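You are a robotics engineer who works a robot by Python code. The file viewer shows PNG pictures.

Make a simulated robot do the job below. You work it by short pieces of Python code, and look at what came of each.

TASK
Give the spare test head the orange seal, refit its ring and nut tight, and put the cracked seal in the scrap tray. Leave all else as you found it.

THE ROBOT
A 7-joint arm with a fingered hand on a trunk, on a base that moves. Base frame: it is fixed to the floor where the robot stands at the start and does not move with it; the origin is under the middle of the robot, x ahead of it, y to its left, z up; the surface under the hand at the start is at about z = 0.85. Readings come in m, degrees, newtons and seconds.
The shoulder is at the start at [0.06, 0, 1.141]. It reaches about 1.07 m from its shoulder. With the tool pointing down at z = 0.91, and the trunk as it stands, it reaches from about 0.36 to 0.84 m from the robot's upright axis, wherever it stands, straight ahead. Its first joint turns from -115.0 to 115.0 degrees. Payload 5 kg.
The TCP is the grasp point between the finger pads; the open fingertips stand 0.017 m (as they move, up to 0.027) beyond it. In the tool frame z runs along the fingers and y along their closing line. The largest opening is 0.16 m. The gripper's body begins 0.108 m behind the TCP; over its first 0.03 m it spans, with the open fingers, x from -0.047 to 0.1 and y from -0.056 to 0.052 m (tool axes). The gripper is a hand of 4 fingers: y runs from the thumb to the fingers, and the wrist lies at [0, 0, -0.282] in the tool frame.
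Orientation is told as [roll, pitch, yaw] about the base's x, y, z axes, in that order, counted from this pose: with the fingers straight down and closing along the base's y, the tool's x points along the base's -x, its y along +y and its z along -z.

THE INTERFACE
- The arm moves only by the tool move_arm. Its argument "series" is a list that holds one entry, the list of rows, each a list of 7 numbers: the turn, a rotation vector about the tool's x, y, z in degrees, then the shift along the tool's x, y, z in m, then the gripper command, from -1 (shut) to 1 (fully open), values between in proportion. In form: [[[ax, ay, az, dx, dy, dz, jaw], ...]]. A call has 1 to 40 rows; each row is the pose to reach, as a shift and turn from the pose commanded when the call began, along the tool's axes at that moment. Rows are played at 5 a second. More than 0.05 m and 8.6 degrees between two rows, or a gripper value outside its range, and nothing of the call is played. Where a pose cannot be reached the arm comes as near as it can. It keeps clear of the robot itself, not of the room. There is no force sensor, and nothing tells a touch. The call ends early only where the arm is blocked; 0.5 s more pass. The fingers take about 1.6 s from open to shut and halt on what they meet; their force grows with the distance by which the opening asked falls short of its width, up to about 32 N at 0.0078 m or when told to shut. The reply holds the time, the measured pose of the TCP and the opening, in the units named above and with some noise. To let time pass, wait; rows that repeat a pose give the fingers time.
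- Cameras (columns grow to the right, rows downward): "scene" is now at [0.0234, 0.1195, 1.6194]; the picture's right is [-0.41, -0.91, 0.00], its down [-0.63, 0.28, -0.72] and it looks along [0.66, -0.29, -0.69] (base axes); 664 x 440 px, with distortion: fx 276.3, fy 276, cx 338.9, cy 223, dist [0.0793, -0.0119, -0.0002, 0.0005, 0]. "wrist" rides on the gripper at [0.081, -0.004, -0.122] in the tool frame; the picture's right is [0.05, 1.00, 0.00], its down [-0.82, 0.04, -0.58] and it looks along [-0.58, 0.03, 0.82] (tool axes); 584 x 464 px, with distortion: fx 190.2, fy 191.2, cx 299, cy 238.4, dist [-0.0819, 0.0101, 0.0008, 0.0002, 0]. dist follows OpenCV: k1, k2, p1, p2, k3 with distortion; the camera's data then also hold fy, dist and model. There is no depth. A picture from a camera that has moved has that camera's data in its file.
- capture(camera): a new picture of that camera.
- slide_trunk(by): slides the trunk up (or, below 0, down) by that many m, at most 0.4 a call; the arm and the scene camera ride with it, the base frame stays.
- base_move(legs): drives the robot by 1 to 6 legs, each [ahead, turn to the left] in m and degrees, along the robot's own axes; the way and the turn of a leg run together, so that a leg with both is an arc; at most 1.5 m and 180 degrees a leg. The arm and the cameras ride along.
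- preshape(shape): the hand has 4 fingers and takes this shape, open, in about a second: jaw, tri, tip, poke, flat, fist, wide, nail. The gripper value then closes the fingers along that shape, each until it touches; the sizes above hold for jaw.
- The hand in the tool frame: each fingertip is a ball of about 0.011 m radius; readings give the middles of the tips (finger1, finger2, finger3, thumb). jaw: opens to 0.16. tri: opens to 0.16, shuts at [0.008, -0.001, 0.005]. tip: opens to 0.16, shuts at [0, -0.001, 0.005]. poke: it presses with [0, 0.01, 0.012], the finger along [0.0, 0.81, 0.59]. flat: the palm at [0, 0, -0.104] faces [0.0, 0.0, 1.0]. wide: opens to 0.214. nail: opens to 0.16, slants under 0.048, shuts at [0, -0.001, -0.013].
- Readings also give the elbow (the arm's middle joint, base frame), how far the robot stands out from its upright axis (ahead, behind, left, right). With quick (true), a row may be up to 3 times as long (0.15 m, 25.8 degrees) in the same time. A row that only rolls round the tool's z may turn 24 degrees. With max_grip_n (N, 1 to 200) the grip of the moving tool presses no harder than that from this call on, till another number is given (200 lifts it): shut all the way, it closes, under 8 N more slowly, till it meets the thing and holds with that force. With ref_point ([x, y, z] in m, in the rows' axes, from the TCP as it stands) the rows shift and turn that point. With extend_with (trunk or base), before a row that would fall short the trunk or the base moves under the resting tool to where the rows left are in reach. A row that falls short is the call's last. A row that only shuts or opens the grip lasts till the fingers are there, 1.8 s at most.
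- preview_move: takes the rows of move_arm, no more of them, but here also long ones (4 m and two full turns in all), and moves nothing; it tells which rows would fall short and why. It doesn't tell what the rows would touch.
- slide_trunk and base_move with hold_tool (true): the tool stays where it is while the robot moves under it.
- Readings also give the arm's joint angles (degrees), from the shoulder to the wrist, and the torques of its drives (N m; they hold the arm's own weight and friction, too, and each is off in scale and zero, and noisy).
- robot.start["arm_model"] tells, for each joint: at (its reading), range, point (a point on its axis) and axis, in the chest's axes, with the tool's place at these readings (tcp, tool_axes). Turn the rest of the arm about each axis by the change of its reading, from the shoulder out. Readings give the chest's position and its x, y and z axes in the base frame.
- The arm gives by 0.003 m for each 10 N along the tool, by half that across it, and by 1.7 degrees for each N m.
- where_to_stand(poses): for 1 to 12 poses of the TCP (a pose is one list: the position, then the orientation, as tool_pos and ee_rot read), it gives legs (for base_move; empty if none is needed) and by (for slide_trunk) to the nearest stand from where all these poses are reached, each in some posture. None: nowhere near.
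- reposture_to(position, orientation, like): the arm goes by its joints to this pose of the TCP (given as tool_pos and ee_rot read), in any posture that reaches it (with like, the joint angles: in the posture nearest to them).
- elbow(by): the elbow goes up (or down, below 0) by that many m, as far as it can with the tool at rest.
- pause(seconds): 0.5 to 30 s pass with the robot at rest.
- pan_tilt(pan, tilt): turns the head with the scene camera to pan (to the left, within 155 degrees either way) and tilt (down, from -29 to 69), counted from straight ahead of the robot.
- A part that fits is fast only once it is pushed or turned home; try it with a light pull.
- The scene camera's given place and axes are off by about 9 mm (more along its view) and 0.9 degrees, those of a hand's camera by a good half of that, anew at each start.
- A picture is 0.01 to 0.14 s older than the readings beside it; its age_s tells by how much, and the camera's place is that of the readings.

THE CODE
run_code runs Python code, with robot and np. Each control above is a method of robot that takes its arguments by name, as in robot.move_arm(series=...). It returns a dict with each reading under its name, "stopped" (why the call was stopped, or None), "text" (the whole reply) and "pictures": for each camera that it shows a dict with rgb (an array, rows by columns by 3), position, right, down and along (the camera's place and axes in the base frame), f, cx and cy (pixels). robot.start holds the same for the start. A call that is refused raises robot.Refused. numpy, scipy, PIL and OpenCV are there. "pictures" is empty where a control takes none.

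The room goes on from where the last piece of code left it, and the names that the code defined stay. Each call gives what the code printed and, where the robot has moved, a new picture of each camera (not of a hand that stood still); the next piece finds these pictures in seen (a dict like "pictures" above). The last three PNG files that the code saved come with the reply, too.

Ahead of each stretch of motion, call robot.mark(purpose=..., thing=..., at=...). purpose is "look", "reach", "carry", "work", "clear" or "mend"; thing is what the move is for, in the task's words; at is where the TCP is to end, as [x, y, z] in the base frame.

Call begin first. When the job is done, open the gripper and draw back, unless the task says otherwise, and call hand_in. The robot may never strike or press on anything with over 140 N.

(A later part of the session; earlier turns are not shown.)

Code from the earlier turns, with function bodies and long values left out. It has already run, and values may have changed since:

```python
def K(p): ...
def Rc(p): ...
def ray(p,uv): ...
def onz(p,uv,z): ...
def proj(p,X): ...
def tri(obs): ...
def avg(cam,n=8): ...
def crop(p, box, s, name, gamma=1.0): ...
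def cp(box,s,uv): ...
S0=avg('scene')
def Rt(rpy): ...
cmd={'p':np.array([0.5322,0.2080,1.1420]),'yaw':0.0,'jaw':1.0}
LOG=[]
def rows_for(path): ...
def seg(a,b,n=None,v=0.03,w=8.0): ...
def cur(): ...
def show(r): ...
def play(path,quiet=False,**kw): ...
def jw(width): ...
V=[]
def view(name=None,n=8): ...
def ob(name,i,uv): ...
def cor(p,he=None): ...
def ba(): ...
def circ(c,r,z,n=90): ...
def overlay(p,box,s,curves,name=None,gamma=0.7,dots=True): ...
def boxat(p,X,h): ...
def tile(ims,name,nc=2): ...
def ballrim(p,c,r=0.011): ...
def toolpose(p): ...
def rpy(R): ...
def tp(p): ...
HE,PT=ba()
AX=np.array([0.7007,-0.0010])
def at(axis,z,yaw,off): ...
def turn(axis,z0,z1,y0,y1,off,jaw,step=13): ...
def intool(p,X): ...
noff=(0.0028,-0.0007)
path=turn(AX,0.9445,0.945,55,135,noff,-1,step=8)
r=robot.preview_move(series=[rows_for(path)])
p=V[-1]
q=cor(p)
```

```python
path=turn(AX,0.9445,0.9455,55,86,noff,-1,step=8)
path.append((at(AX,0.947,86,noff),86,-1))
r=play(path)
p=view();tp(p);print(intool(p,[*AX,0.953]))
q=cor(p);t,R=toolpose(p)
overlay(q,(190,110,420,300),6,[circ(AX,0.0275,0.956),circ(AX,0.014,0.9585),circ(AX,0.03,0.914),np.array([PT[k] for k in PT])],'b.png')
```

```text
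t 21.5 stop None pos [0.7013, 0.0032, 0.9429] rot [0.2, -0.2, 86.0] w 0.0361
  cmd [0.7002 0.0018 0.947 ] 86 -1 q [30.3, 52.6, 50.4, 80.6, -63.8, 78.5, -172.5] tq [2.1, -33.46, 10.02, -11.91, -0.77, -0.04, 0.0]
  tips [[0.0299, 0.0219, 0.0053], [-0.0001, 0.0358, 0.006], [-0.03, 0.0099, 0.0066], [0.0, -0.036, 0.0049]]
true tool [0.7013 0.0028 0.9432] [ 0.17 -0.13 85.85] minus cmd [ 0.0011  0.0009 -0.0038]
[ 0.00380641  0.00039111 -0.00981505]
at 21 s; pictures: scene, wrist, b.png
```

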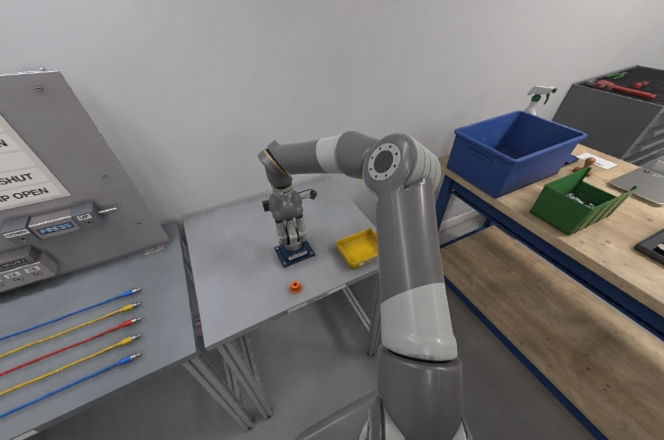

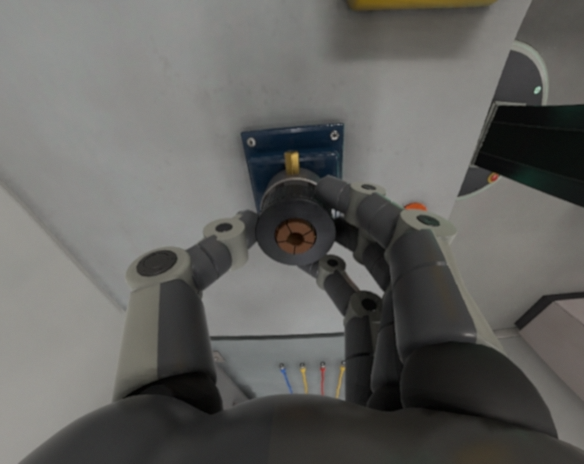

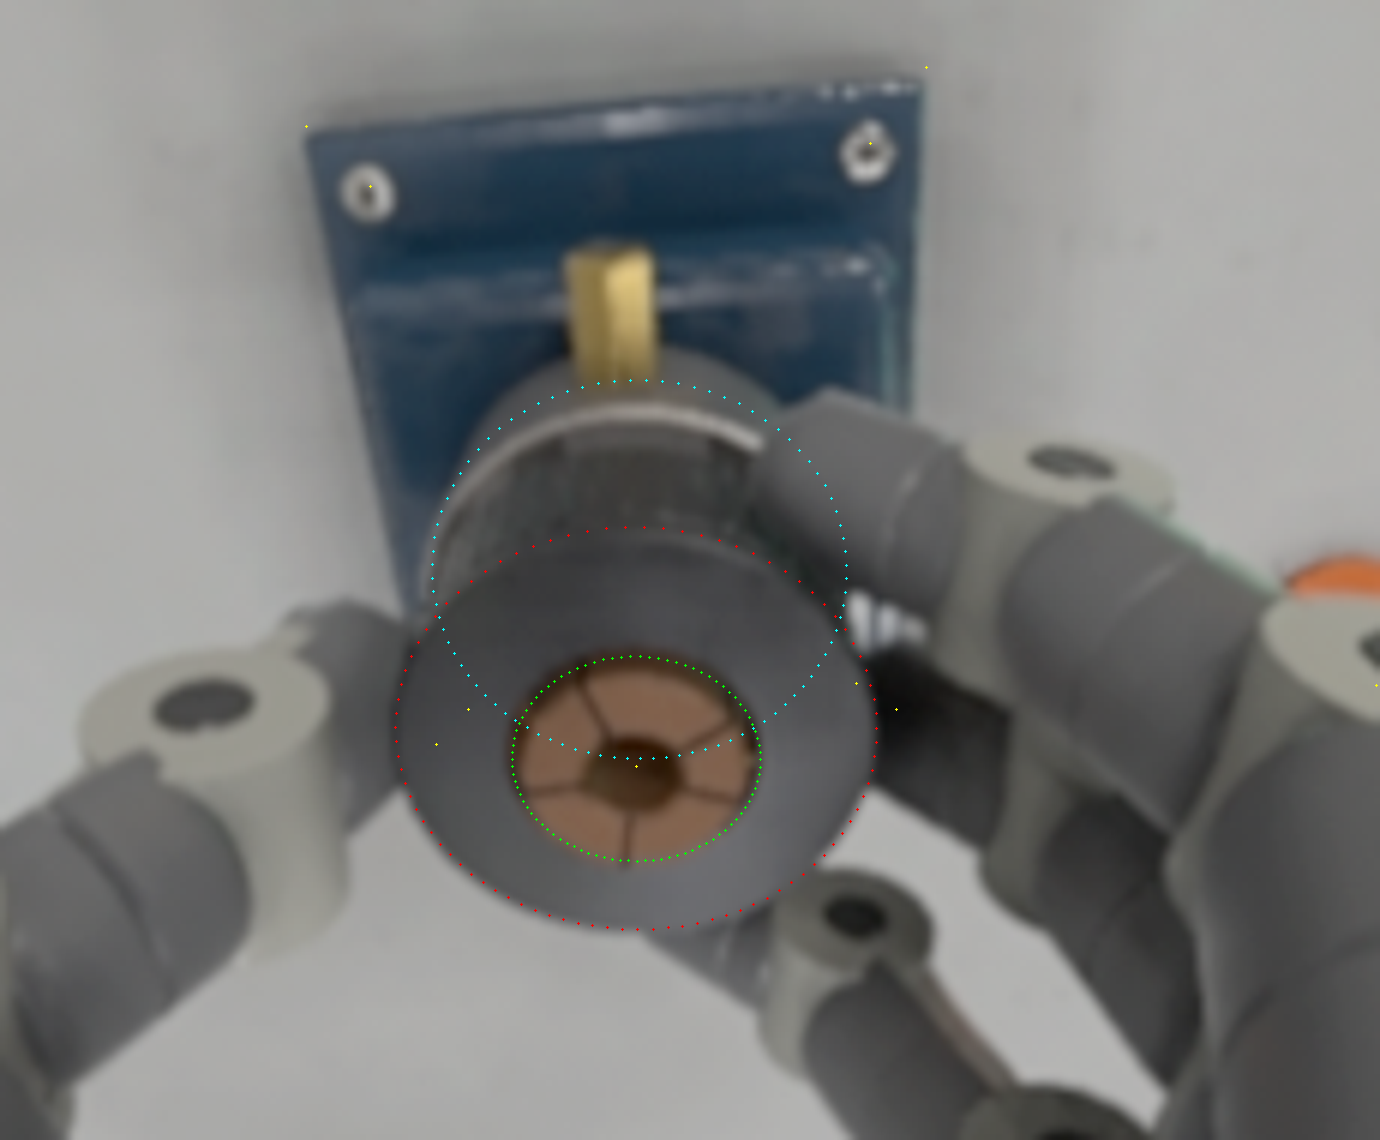

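```python
robot.mark(purpose='work',thing='nut of the spare test head (new grip to unscrew further)',at=[0.7007,-0.001,0.944])
c=np.array([*AX,0.944])
path=[(at(AX,0.9438,86,noff),86,-1),(at(AX,0.9438,86,noff),86,jw(0.085)),(c,80,jw(0.085))]
path+=seg(path[-1],(c,-270,jw(0.085)),w=21)
path+=[(c,-278,jw(0.075)),(c,-278,jw(0.012))]
r=play(path)
p=view();tp(p);print(intool(p,[*AX,0.953]))
q=cor(p);t,R=toolpose(p)
overlay(q,(190,110,420,300),6,[circ(AX,0.0275,0.956),circ(AX,0.014,0.9585),circ(AX,0.03,0.914),np.array([PT[k] for k in PT])],'b.png')
```

```text
t 28.4 stop None pos [0.702, 0.0012, 0.9444] rot [0.1, -0.3, 82.0] w 0.0402
  cmd [ 0.7007 -0.001   0.944 ] -278 -0.85 q [-8.8, 42.7, -13.7, 80.5, -7.5, 68.3, 161.9] tq [0.3, -28.66, -1.75, -9.65, 0.02, 1.04, 0.04]
  tips [[0.0299, 0.0219, 0.0053], [0.0, 0.0369, 0.0069], [-0.03, 0.0226, 0.0069], [-0.0002, -0.0355, 0.0045]]
true tool [ 0.7021 -0.0021  0.9439] [ 4.000e-02 -2.200e-01  8.203e+01] minus cmd [ 0.0014 -0.0011 -0.0001]
[-0.00094768  0.00151978 -0.00908041]
at 28 s; pictures: scene, wrist, b.png
```

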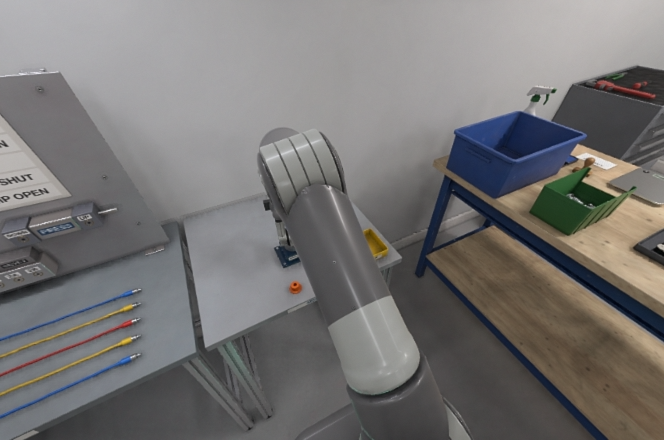

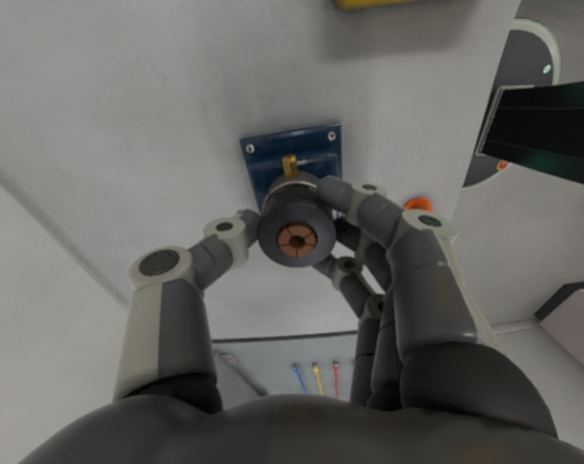

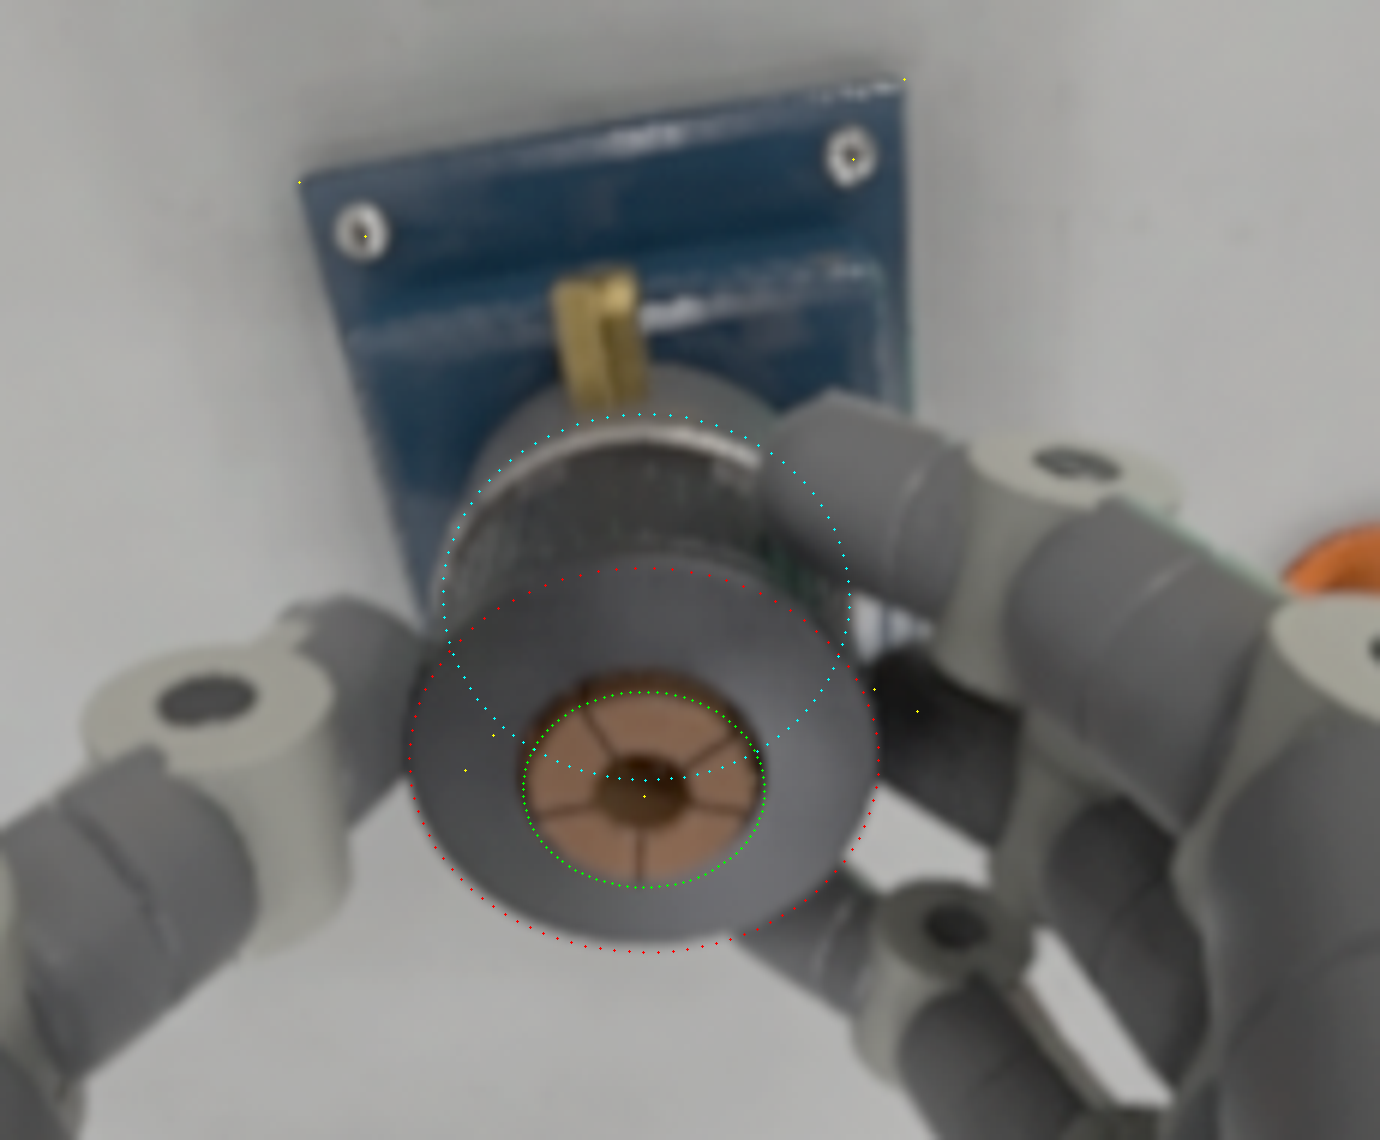

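```python
robot.mark(purpose='work',thing='nut of the spare test head (unscrew)',at=[0.7007,-0.001,0.949])
J=jw(0.012)
z=0.9465
for k in range(3):
    y0=cmd['yaw']; c=np.array([*AX,z])
    path=[(c,y0+8,J)]; path+=seg(path[-1],(c,y0+118,J),w=16)
    r=play(path); p=view(n=2); tp(p)
    t,R=toolpose(p)
    if t[2]>z-0.0008: print('free?'); break
    z+=0.001
p=view()
q=cor(p)
overlay(q,(190,110,420,300),6,[circ(AX,0.0275,0.956),circ(AX,0.014,0.9585),circ(AX,0.03,0.914),np.array([PT[k] for k in PT])],'b.png')
```

```text
t 30.4 stop None pos [0.6989, 0.0026, 0.9436] rot [0.2, -0.2, -159.9] w 0.0399
  cmd [ 0.7007 -0.001   0.9465] -160.0 -0.85 q [8.0, 42.3, 12.6, 80.8, -28.9, 68.3, 57.9] tq [1.67, -32.52, 0.98, -13.2, -0.66, -0.7, 0.01]
  tips [[0.0302, 0.0209, 0.0051], [0.0006, 0.0381, 0.0071], [-0.0301, 0.0221, 0.0052], [-0.0001, -0.0345, 0.0046]]
true tool [6.993e-01 4.000e-04 9.444e-01] [ 1.2000e-01 -2.6000e-01 -1.5984e+02] minus cmd [-0.0014  0.0014 -0.0021]
t 32.4 stop None pos [0.6982, -0.003, 0.9451] rot [0.2, 0.0, -42.0] w 0.0398
  cmd [ 0.7007 -0.001   0.9475] -42.0 -0.85 q [21.8, 46.0, 33.8, 81.3, -47.0, 71.5, -50.6] tq [-1.72, -33.19, 9.46, -12.74, 0.38, -1.08, 0.12]
  tips [[0.0302, 0.0209, 0.0051], [0.0006, 0.0381, 0.0071], [-0.0301, 0.0221, 0.0052], [-0.0001, -0.0345, 0.0046]]
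true tool [ 0.6984 -0.003   0.9454] [  0.24   0.06 -42.18] minus cmd [-0.0023 -0.002  -0.0021]
t 34.6 stop None pos [0.7031, 0.0001, 0.9456] rot [0.3, -0.3, 76.0] w 0.0391
  cmd [ 0.7007 -0.001   0.9485] 76.0 -0.85 q [30.0, 52.3, 49.5, 80.0, -62.8, 78.5, -163.6] tq [-1.49, -30.09, 10.61, -7.71, 0.87, 1.17, 0.08]
  tips [[0.0302, 0.0209, 0.0051], [0.0006, 0.0381, 0.0071], [-0.0293, 0.0208, 0.0052], [0.0005, -0.0337, 0.0043]]
true tool [ 0.7028 -0.0013  0.9462] [ 0.4  -0.24 76.02] minus cmd [ 0.0021 -0.0003 -0.0023]
at 35 s; pictures: scene, wrist, b.png
```

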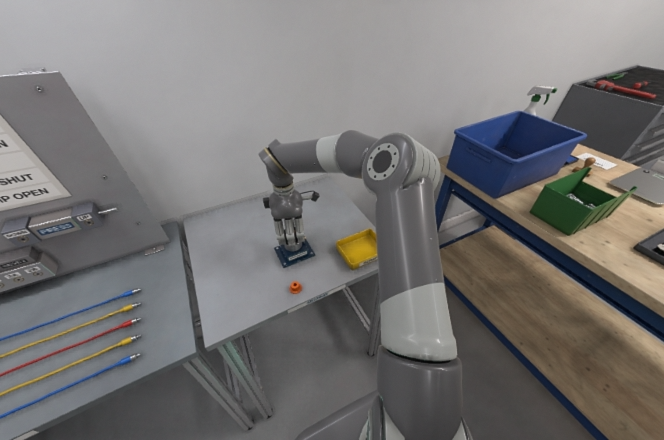

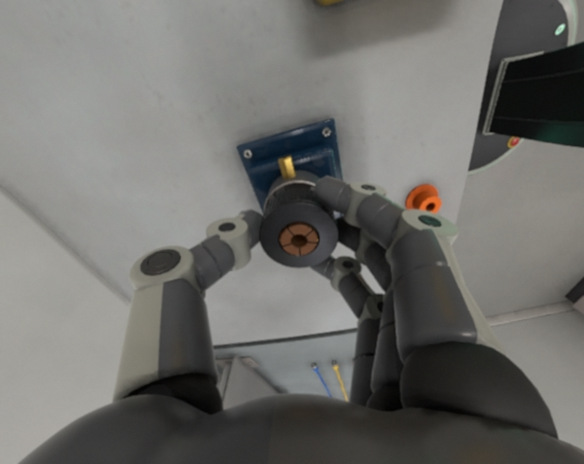

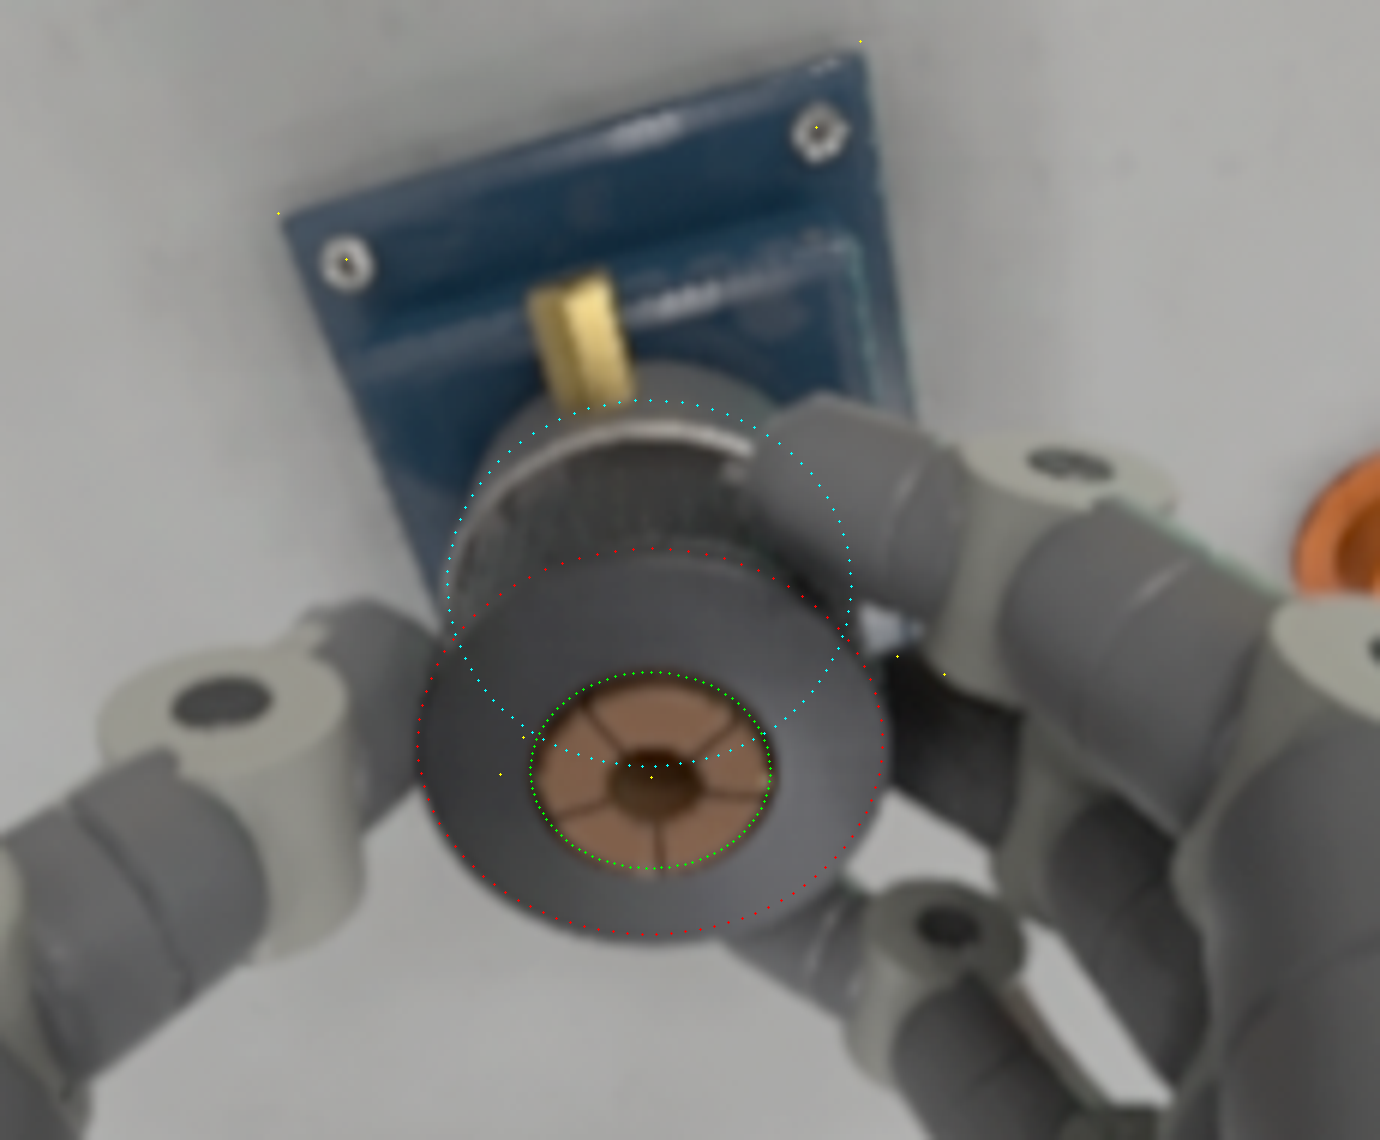

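```python
robot.mark(purpose='work',thing='nut of the spare test head (unscrew)',at=[0.7007,-0.001,0.952])
c=np.array([*AX,0.9465])
path=[(c,76,J),(c,76,jw(0.085))]
path+=seg(path[-1],(c,-270,jw(0.085)),w=21)
path+=[(c,-278,jw(0.075)),(c,-278,J)]
r=play(path); p=view(n=4); tp(p)
z=0.949
for k in range(3):
    y0=cmd['yaw']; c=np.array([*AX,z])
    path=[(c,y0+8,J)]; path+=seg(path[-1],(c,y0+118,J),w=16)
    r=play(path); p=view(n=4); tp(p)
    t,R=toolpose(p)
    if t[2]>z-0.0013: print('free?'); break
    z+=0.001
p=view()
q=cor(p)
overlay(q,(190,110,420,300),6,[circ(AX,0.0275,0.96),circ(AX,0.014,0.9585),circ(AX,0.03,0.916),np.array([PT[k] for k in PT])],'b.png')
```

```text
t 41.0 stop None pos [0.7025, -0.0007, 0.9445] rot [0.1, 0.2, 82.1] w 0.0419
  cmd [ 0.7007 -0.001   0.9465] -278 -0.85 q [-8.8, 42.6, -13.4, 80.2, -8.4, 68.7, 162.4] tq [0.11, -28.9, -1.97, -9.45, 0.11, 0.93, 0.1]
  tips [[0.0301, 0.0229, 0.0067], [0.0006, 0.0381, 0.0071], [-0.0295, 0.0227, 0.0047], [0.0, -0.0358, 0.0043]]
true tool [ 0.7025 -0.0024  0.9453] [6.000e-02 1.800e-01 8.204e+01] minus cmd [ 0.0018 -0.0014 -0.0012]
t 43.0 stop None pos [0.6994, 0.0022, 0.9465] rot [0.2, -0.1, -160.0] w 0.0412
  cmd [ 0.7007 -0.001   0.949 ] -160.0 -0.85 q [8.1, 42.2, 12.8, 80.8, -29.1, 68.3, 58.3] tq [2.4, -33.16, 1.48, -13.33, -0.63, -0.34, 0.0]
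  tips [[0.0298, 0.0208, 0.0053], [0.0005, 0.0376, 0.0068], [-0.0304, 0.0207, 0.0048], [0.0002, -0.0352, 0.0027]]
true tool [0.7009 0.0025 0.9464] [ 3.0000e-01 -9.0000e-02 -1.6014e+02] minus cmd [ 0.0002  0.0035 -0.0026]
t 44.9 stop None pos [0.6978, -0.0009, 0.9466] rot [0.1, 0.0, -42.0] w 0.0412
  cmd [ 0.7007 -0.001   0.95  ] -42.0 -0.85 q [21.8, 45.9, 33.9, 81.2, -47.0, 71.7, -50.8] tq [-0.93, -32.44, 8.31, -14.41, -0.18, -1.33, 0.05]
  tips [[0.0298, 0.0208, 0.0053], [0.0005, 0.0376, 0.0068], [-0.0304, 0.0207, 0.0048], [0.0002, -0.0351, 0.0043]]
true tool [ 0.6988 -0.0014  0.9469] [ 1.800e-01 -4.000e-02 -4.201e+01] minus cmd [-0.0019 -0.0004 -0.0031]
t 46.8 stop None pos [0.702, 0.0002, 0.9473] rot [0.4, 0.1, 75.9] w 0.0406
  cmd [ 0.7007 -0.001   0.951 ] 76.0 -0.85 q [29.6, 52.0, 49.0, 79.8, -62.6, 78.8, -163.8] tq [-1.29, -31.86, 11.1, -8.98, 0.76, 1.02, 0.04]
  tips [[0.0298, 0.0208, 0.0053], [0.0005, 0.0376, 0.0068], [-0.0304, 0.0207, 0.0048], [0.0002, -0.0351, 0.0043]]
true tool [ 0.703  -0.0015  0.9479] [ 3.400e-01 -3.000e-02  7.594e+01] minus cmd [ 0.0023 -0.0005 -0.0031]
at 47 s; pictures: scene, wrist, b.png
```

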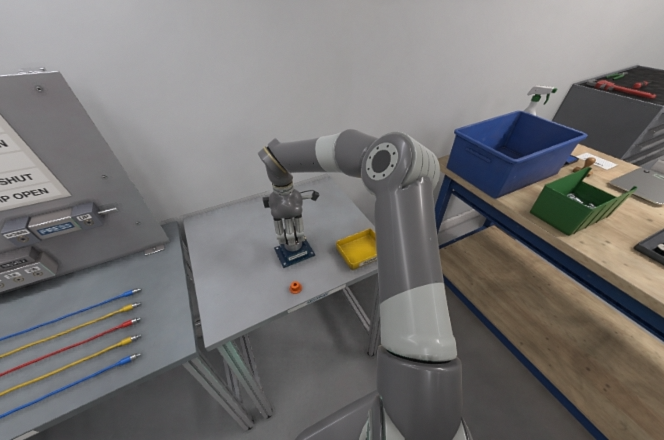

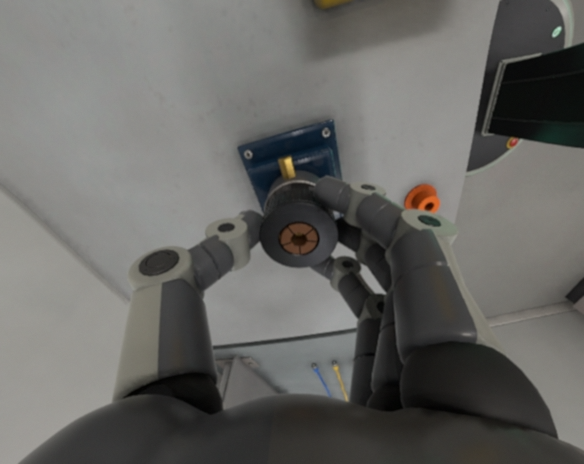

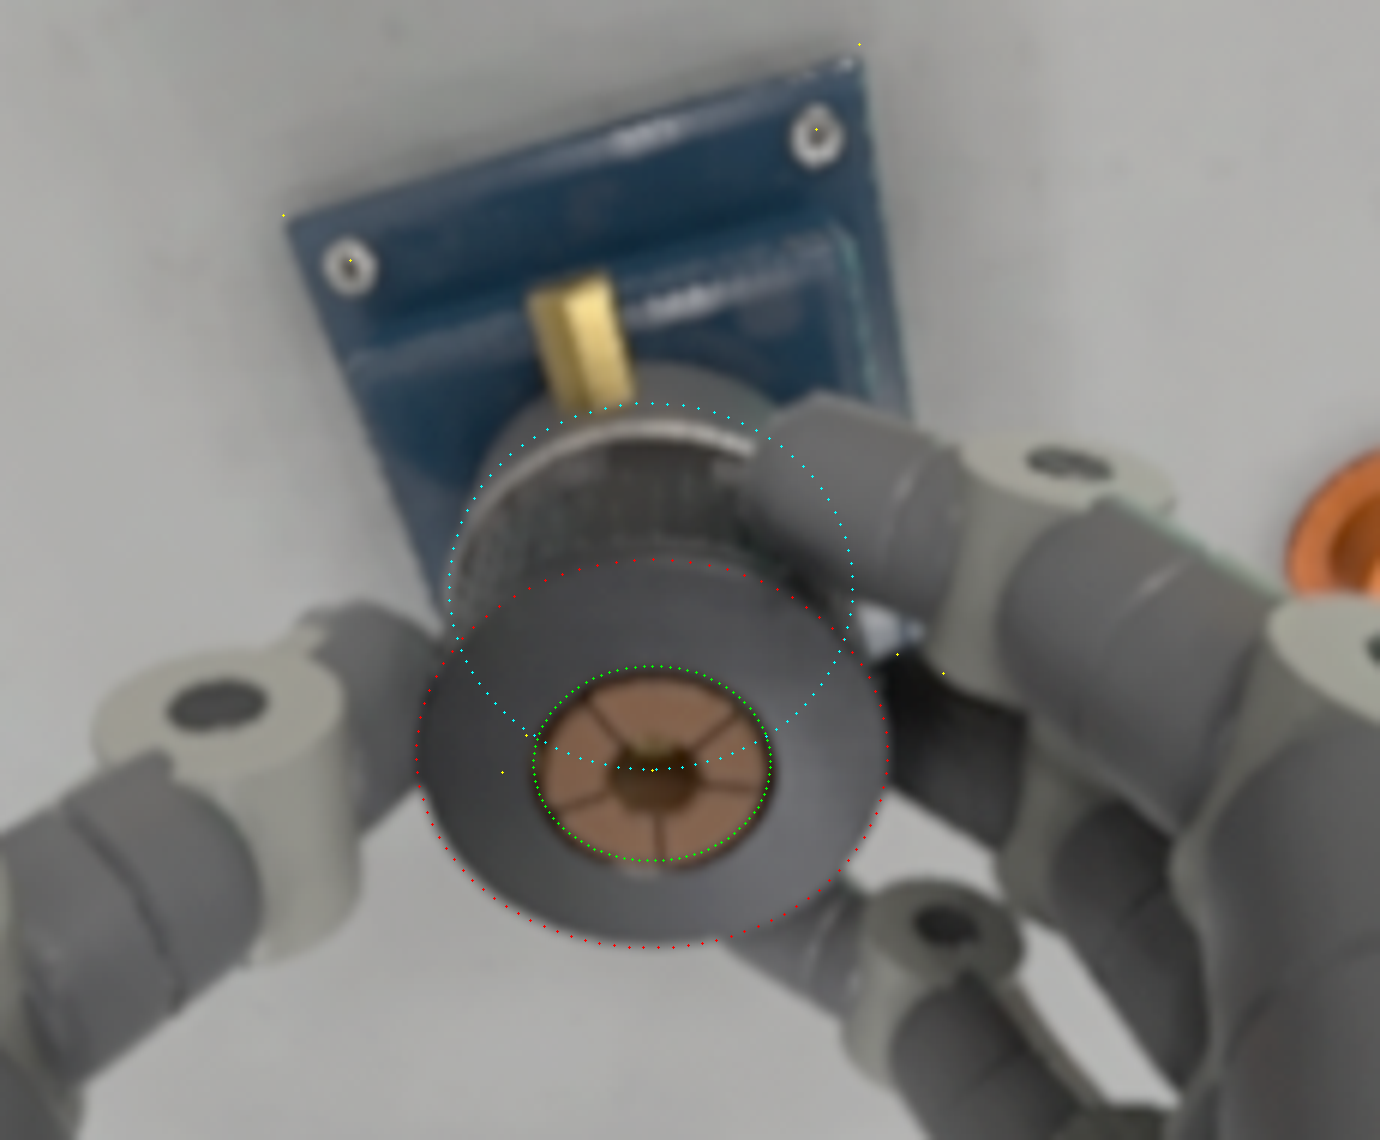

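```python
Sx=avg('scene',12)
ims=[overlay(s,(270,215,320,270),14,[],gamma=0.55) for s in (S0,Sx)]
tile(ims,'a.png')
idx=[i for i,v in enumerate(V) if abs((v['cmd'][1]%360)-76)<11]
print([(i,V[i]['cmd'][1]) for i in idx])
ims=[overlay(V[i],(255,165,345,275),7,[],gamma=0.5) for i in (4,idx[2],idx[5],idx[-1])]
tile(ims,'b.png')
```

```text
[(4, np.float64(-285.0)), (5, -285), (8, 86), (9, -278), (12, np.float64(76.0)), (13, np.float64(76.0)), (14, -278), (17, np.float64(76.0)), (18, np.float64(76.0))]
at 47 s; pictures: a.png, b.png
```

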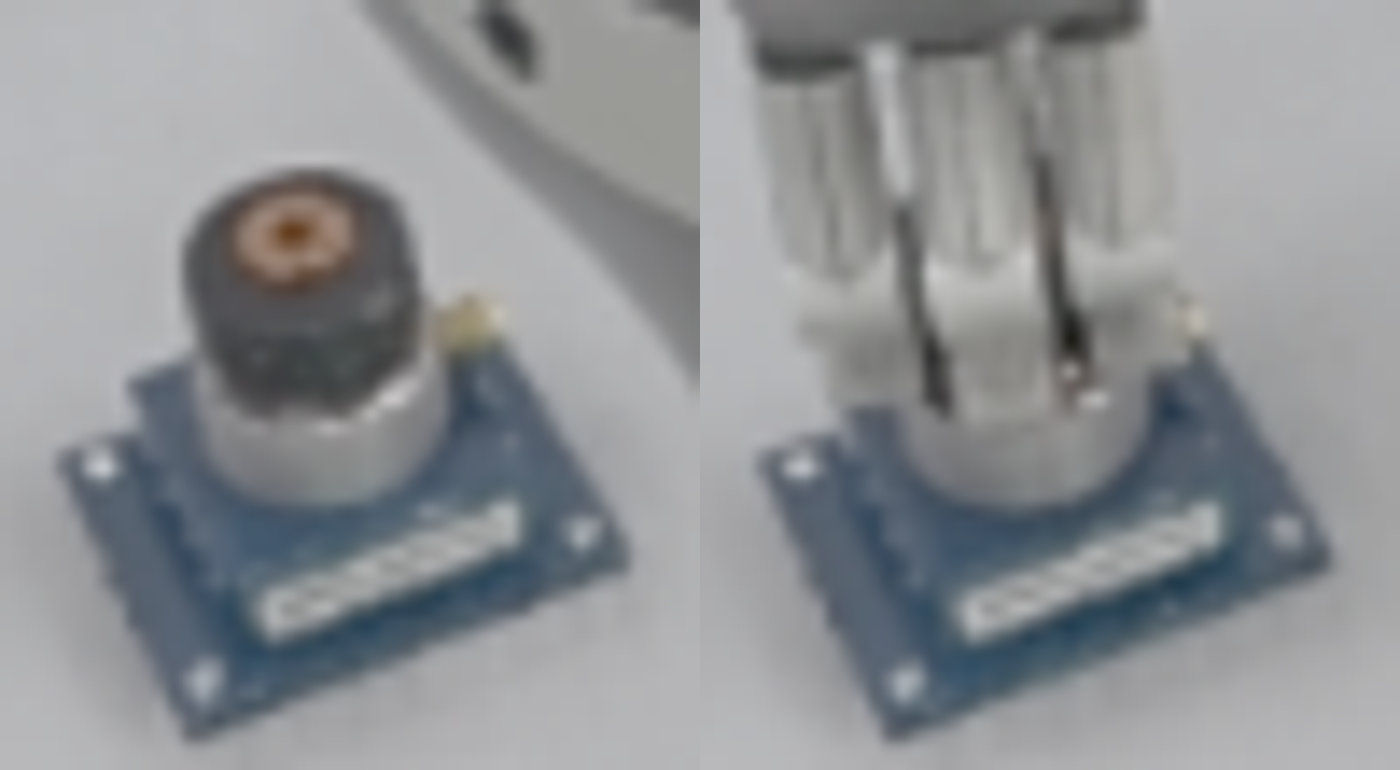

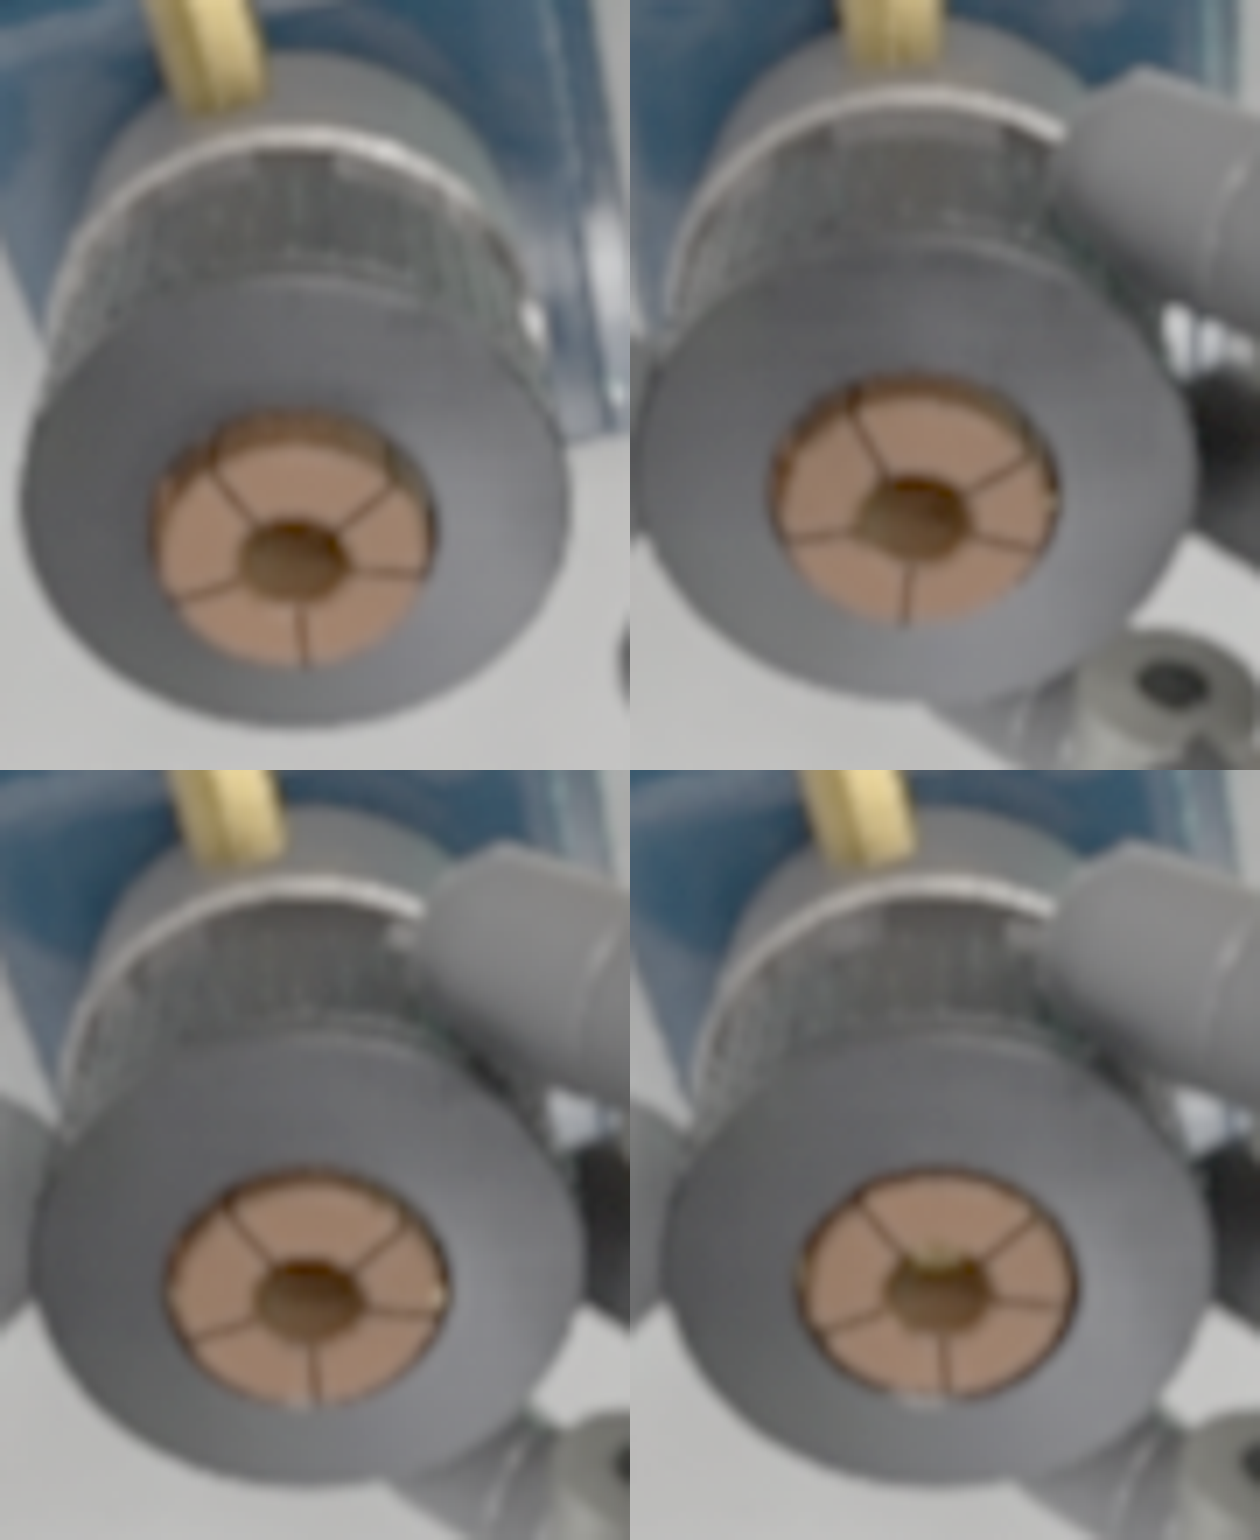

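```python
def stroke_off(z0,parts=3,thr=0.0013):
    c=np.array([*AX,z0])
    path=[(c,cmd['yaw'],J),(c,cmd['yaw'],jw(0.085))]
    path+=seg(path[-1],(c,-270,jw(0.085)),w=23.5)
    path+=[(c,-278,jw(0.075)),(c,-278,J)]
    r=play(path,quiet=True); p=view(n=2); tp(p)
    z=z0+0.0028
    for k in range(parts):
        y0=cmd['yaw']; c=np.array([*AX,z])
        path=[(c,y0+8,J)]; path+=seg(path[-1],(c,y0+354/parts,J),w=22)
        r=play(path); p=view(n=4); tp(p)
        t,R=toolpose(p)
        if t[2]>z-thr: print('free?'); return True
        z+=0.002/parts
    return False
robot.mark(purpose='work',thing='nut of the spare test head (unscrew)',at=[0.7007,-0.001,0.953])
stroke_off(0.9482,parts=2)
p=view()
q=cor(p)
overlay(q,(190,110,420,300),6,[circ(AX,0.0275,0.962),np.array([PT[k] for k in PT])],'b.png')
```

```text
true tool [ 7.024e-01 -7.000e-04  9.477e-01] [ 0.2   0.   82.01] minus cmd [ 0.0017  0.0003 -0.0005]
t 55.4 stop None pos [0.6965, 0.0005, 0.9486] rot [0.0, 0.1, -101.1] w 0.0398
  cmd [ 0.7007 -0.001   0.951 ] -101.0 -0.85 q [15.3, 43.4, 23.5, 81.2, -37.6, 69.6, 3.8] tq [-0.33, -31.33, 5.77, -15.08, -0.27, -2.04, 0.04]
  tips [[0.0298, 0.0212, 0.0045], [-0.0007, 0.0377, 0.006], [-0.0295, 0.0198, 0.0043], [-0.0003, -0.0342, 0.004]]
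true tool [6.979e-01 2.000e-04 9.491e-01] [ 3.0000e-02  1.4000e-01 -1.0112e+02] minus cmd [-0.0028  0.0012 -0.0019]
t 57.7 stop None pos [0.7035, -0.0007, 0.9492] rot [0.2, -0.3, 76.0] w 0.0391
  cmd [ 0.7007 -0.001   0.952 ] 76.0 -0.85 q [30.1, 52.0, 49.6, 79.9, -62.8, 78.8, -163.8] tq [-1.27, -28.64, 9.88, -7.04, 0.71, 1.39, 0.03]
  tips [[0.0298, 0.0212, 0.0045], [-0.0007, 0.0377, 0.006], [-0.0297, 0.0211, 0.0042], [-0.0002, -0.0327, 0.0035]]
true tool [ 0.7043 -0.0012  0.9496] [ 0.22 -0.24 76.  ] minus cmd [ 0.0036 -0.0002 -0.0024]
at 58 s; pictures: scene, wrist, b.png
```

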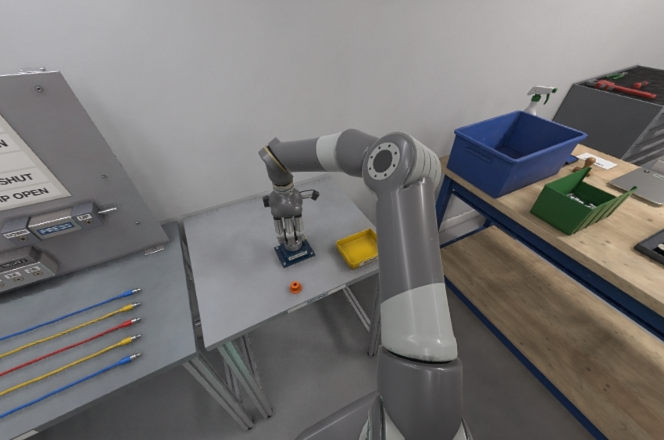

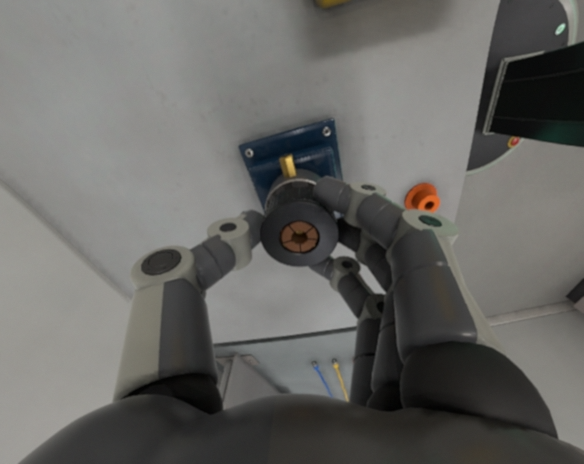

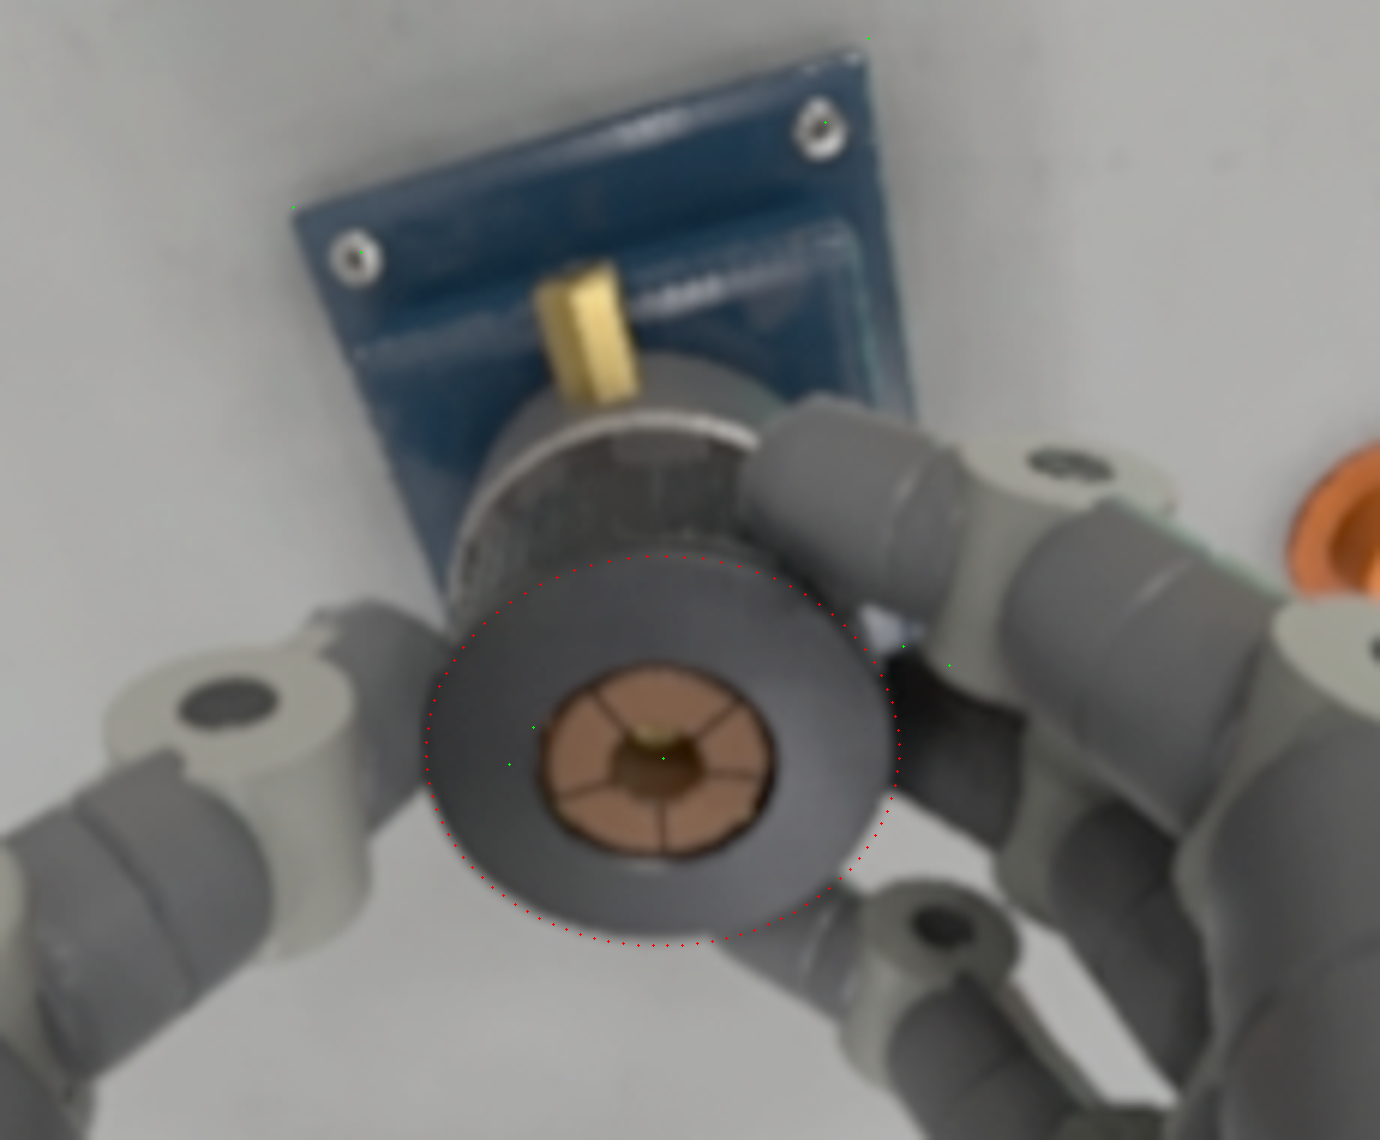

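```python
idx=[i for i,v in enumerate(V) if abs((v['cmd'][1]%360)-76)<11]
print([(i,V[i]['cmd'][1]) for i in idx])
ims=[overlay(V[i],(265,210,335,270),7,[],gamma=0.5) for i in (5,8,9,13,14,18,19,22)]
tile(ims,'b.png',nc=3)
```

```text
[(4, np.float64(-285.0)), (5, -285), (8, 86), (9, -278), (12, np.float64(76.0)), (13, np.float64(76.0)), (14, -278), (17, np.float64(76.0)), (18, np.float64(76.0)), (19, -278), (21, np.float64(76.0)), (22, np.float64(76.0))]
at 58 s; pictures: b.png
```

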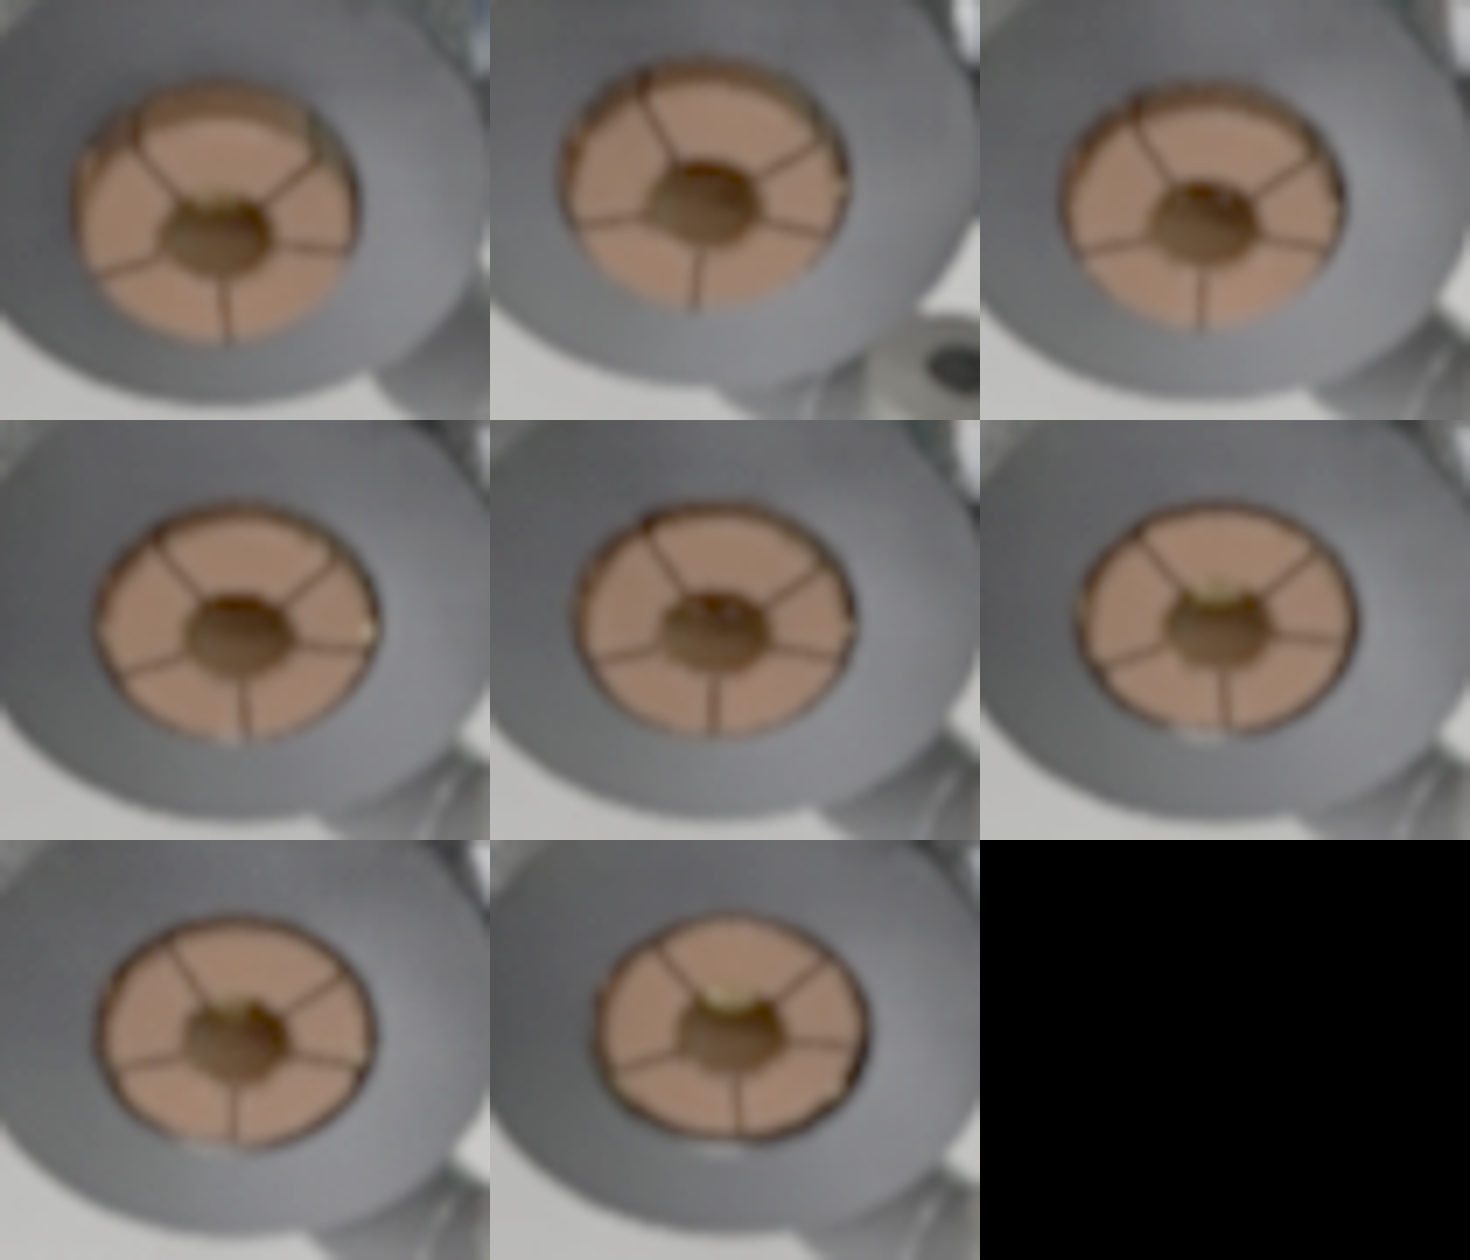

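```python
robot.mark(purpose='work',thing='nut of the spare test head (unscrew)',at=[0.7007,-0.001,0.955])
free=stroke_off(0.950,parts=2)
p=view()
q=cor(p)
overlay(q,(190,110,420,300),6,[circ(AX,0.0275,0.963),np.array([PT[k] for k in PT])],'b.png')
```

```text
true tool [ 7.024e-01 -4.000e-04  9.493e-01] [-4.000e-02  5.000e-02  8.217e+01] minus cmd [ 0.0017  0.0006 -0.0007]
t 66.5 stop None pos [0.6989, -0.0009, 0.952] rot [0.1, 0.0, -100.5] w 0.04
  cmd [ 0.7007 -0.001   0.9528] -101.0 -0.85 q [15.7, 43.4, 24.3, 80.7, -38.6, 70.4, 3.4] tq [0.74, -28.36, 3.74, -11.8, -0.5, -0.62, 0.01]
  tips [[0.0302, 0.02, 0.0049], [-0.0003, 0.037, 0.0069], [-0.0298, 0.0209, 0.0049], [-0.0001, -0.0344, 0.003]]
true tool [ 7.007e-01 -5.000e-04  9.525e-01] [ 2.0000e-01 -4.0000e-02 -1.0055e+02] minus cmd [-0.      0.0005 -0.0003]
free?
at 66 s; pictures: scene, wrist, b.png
```

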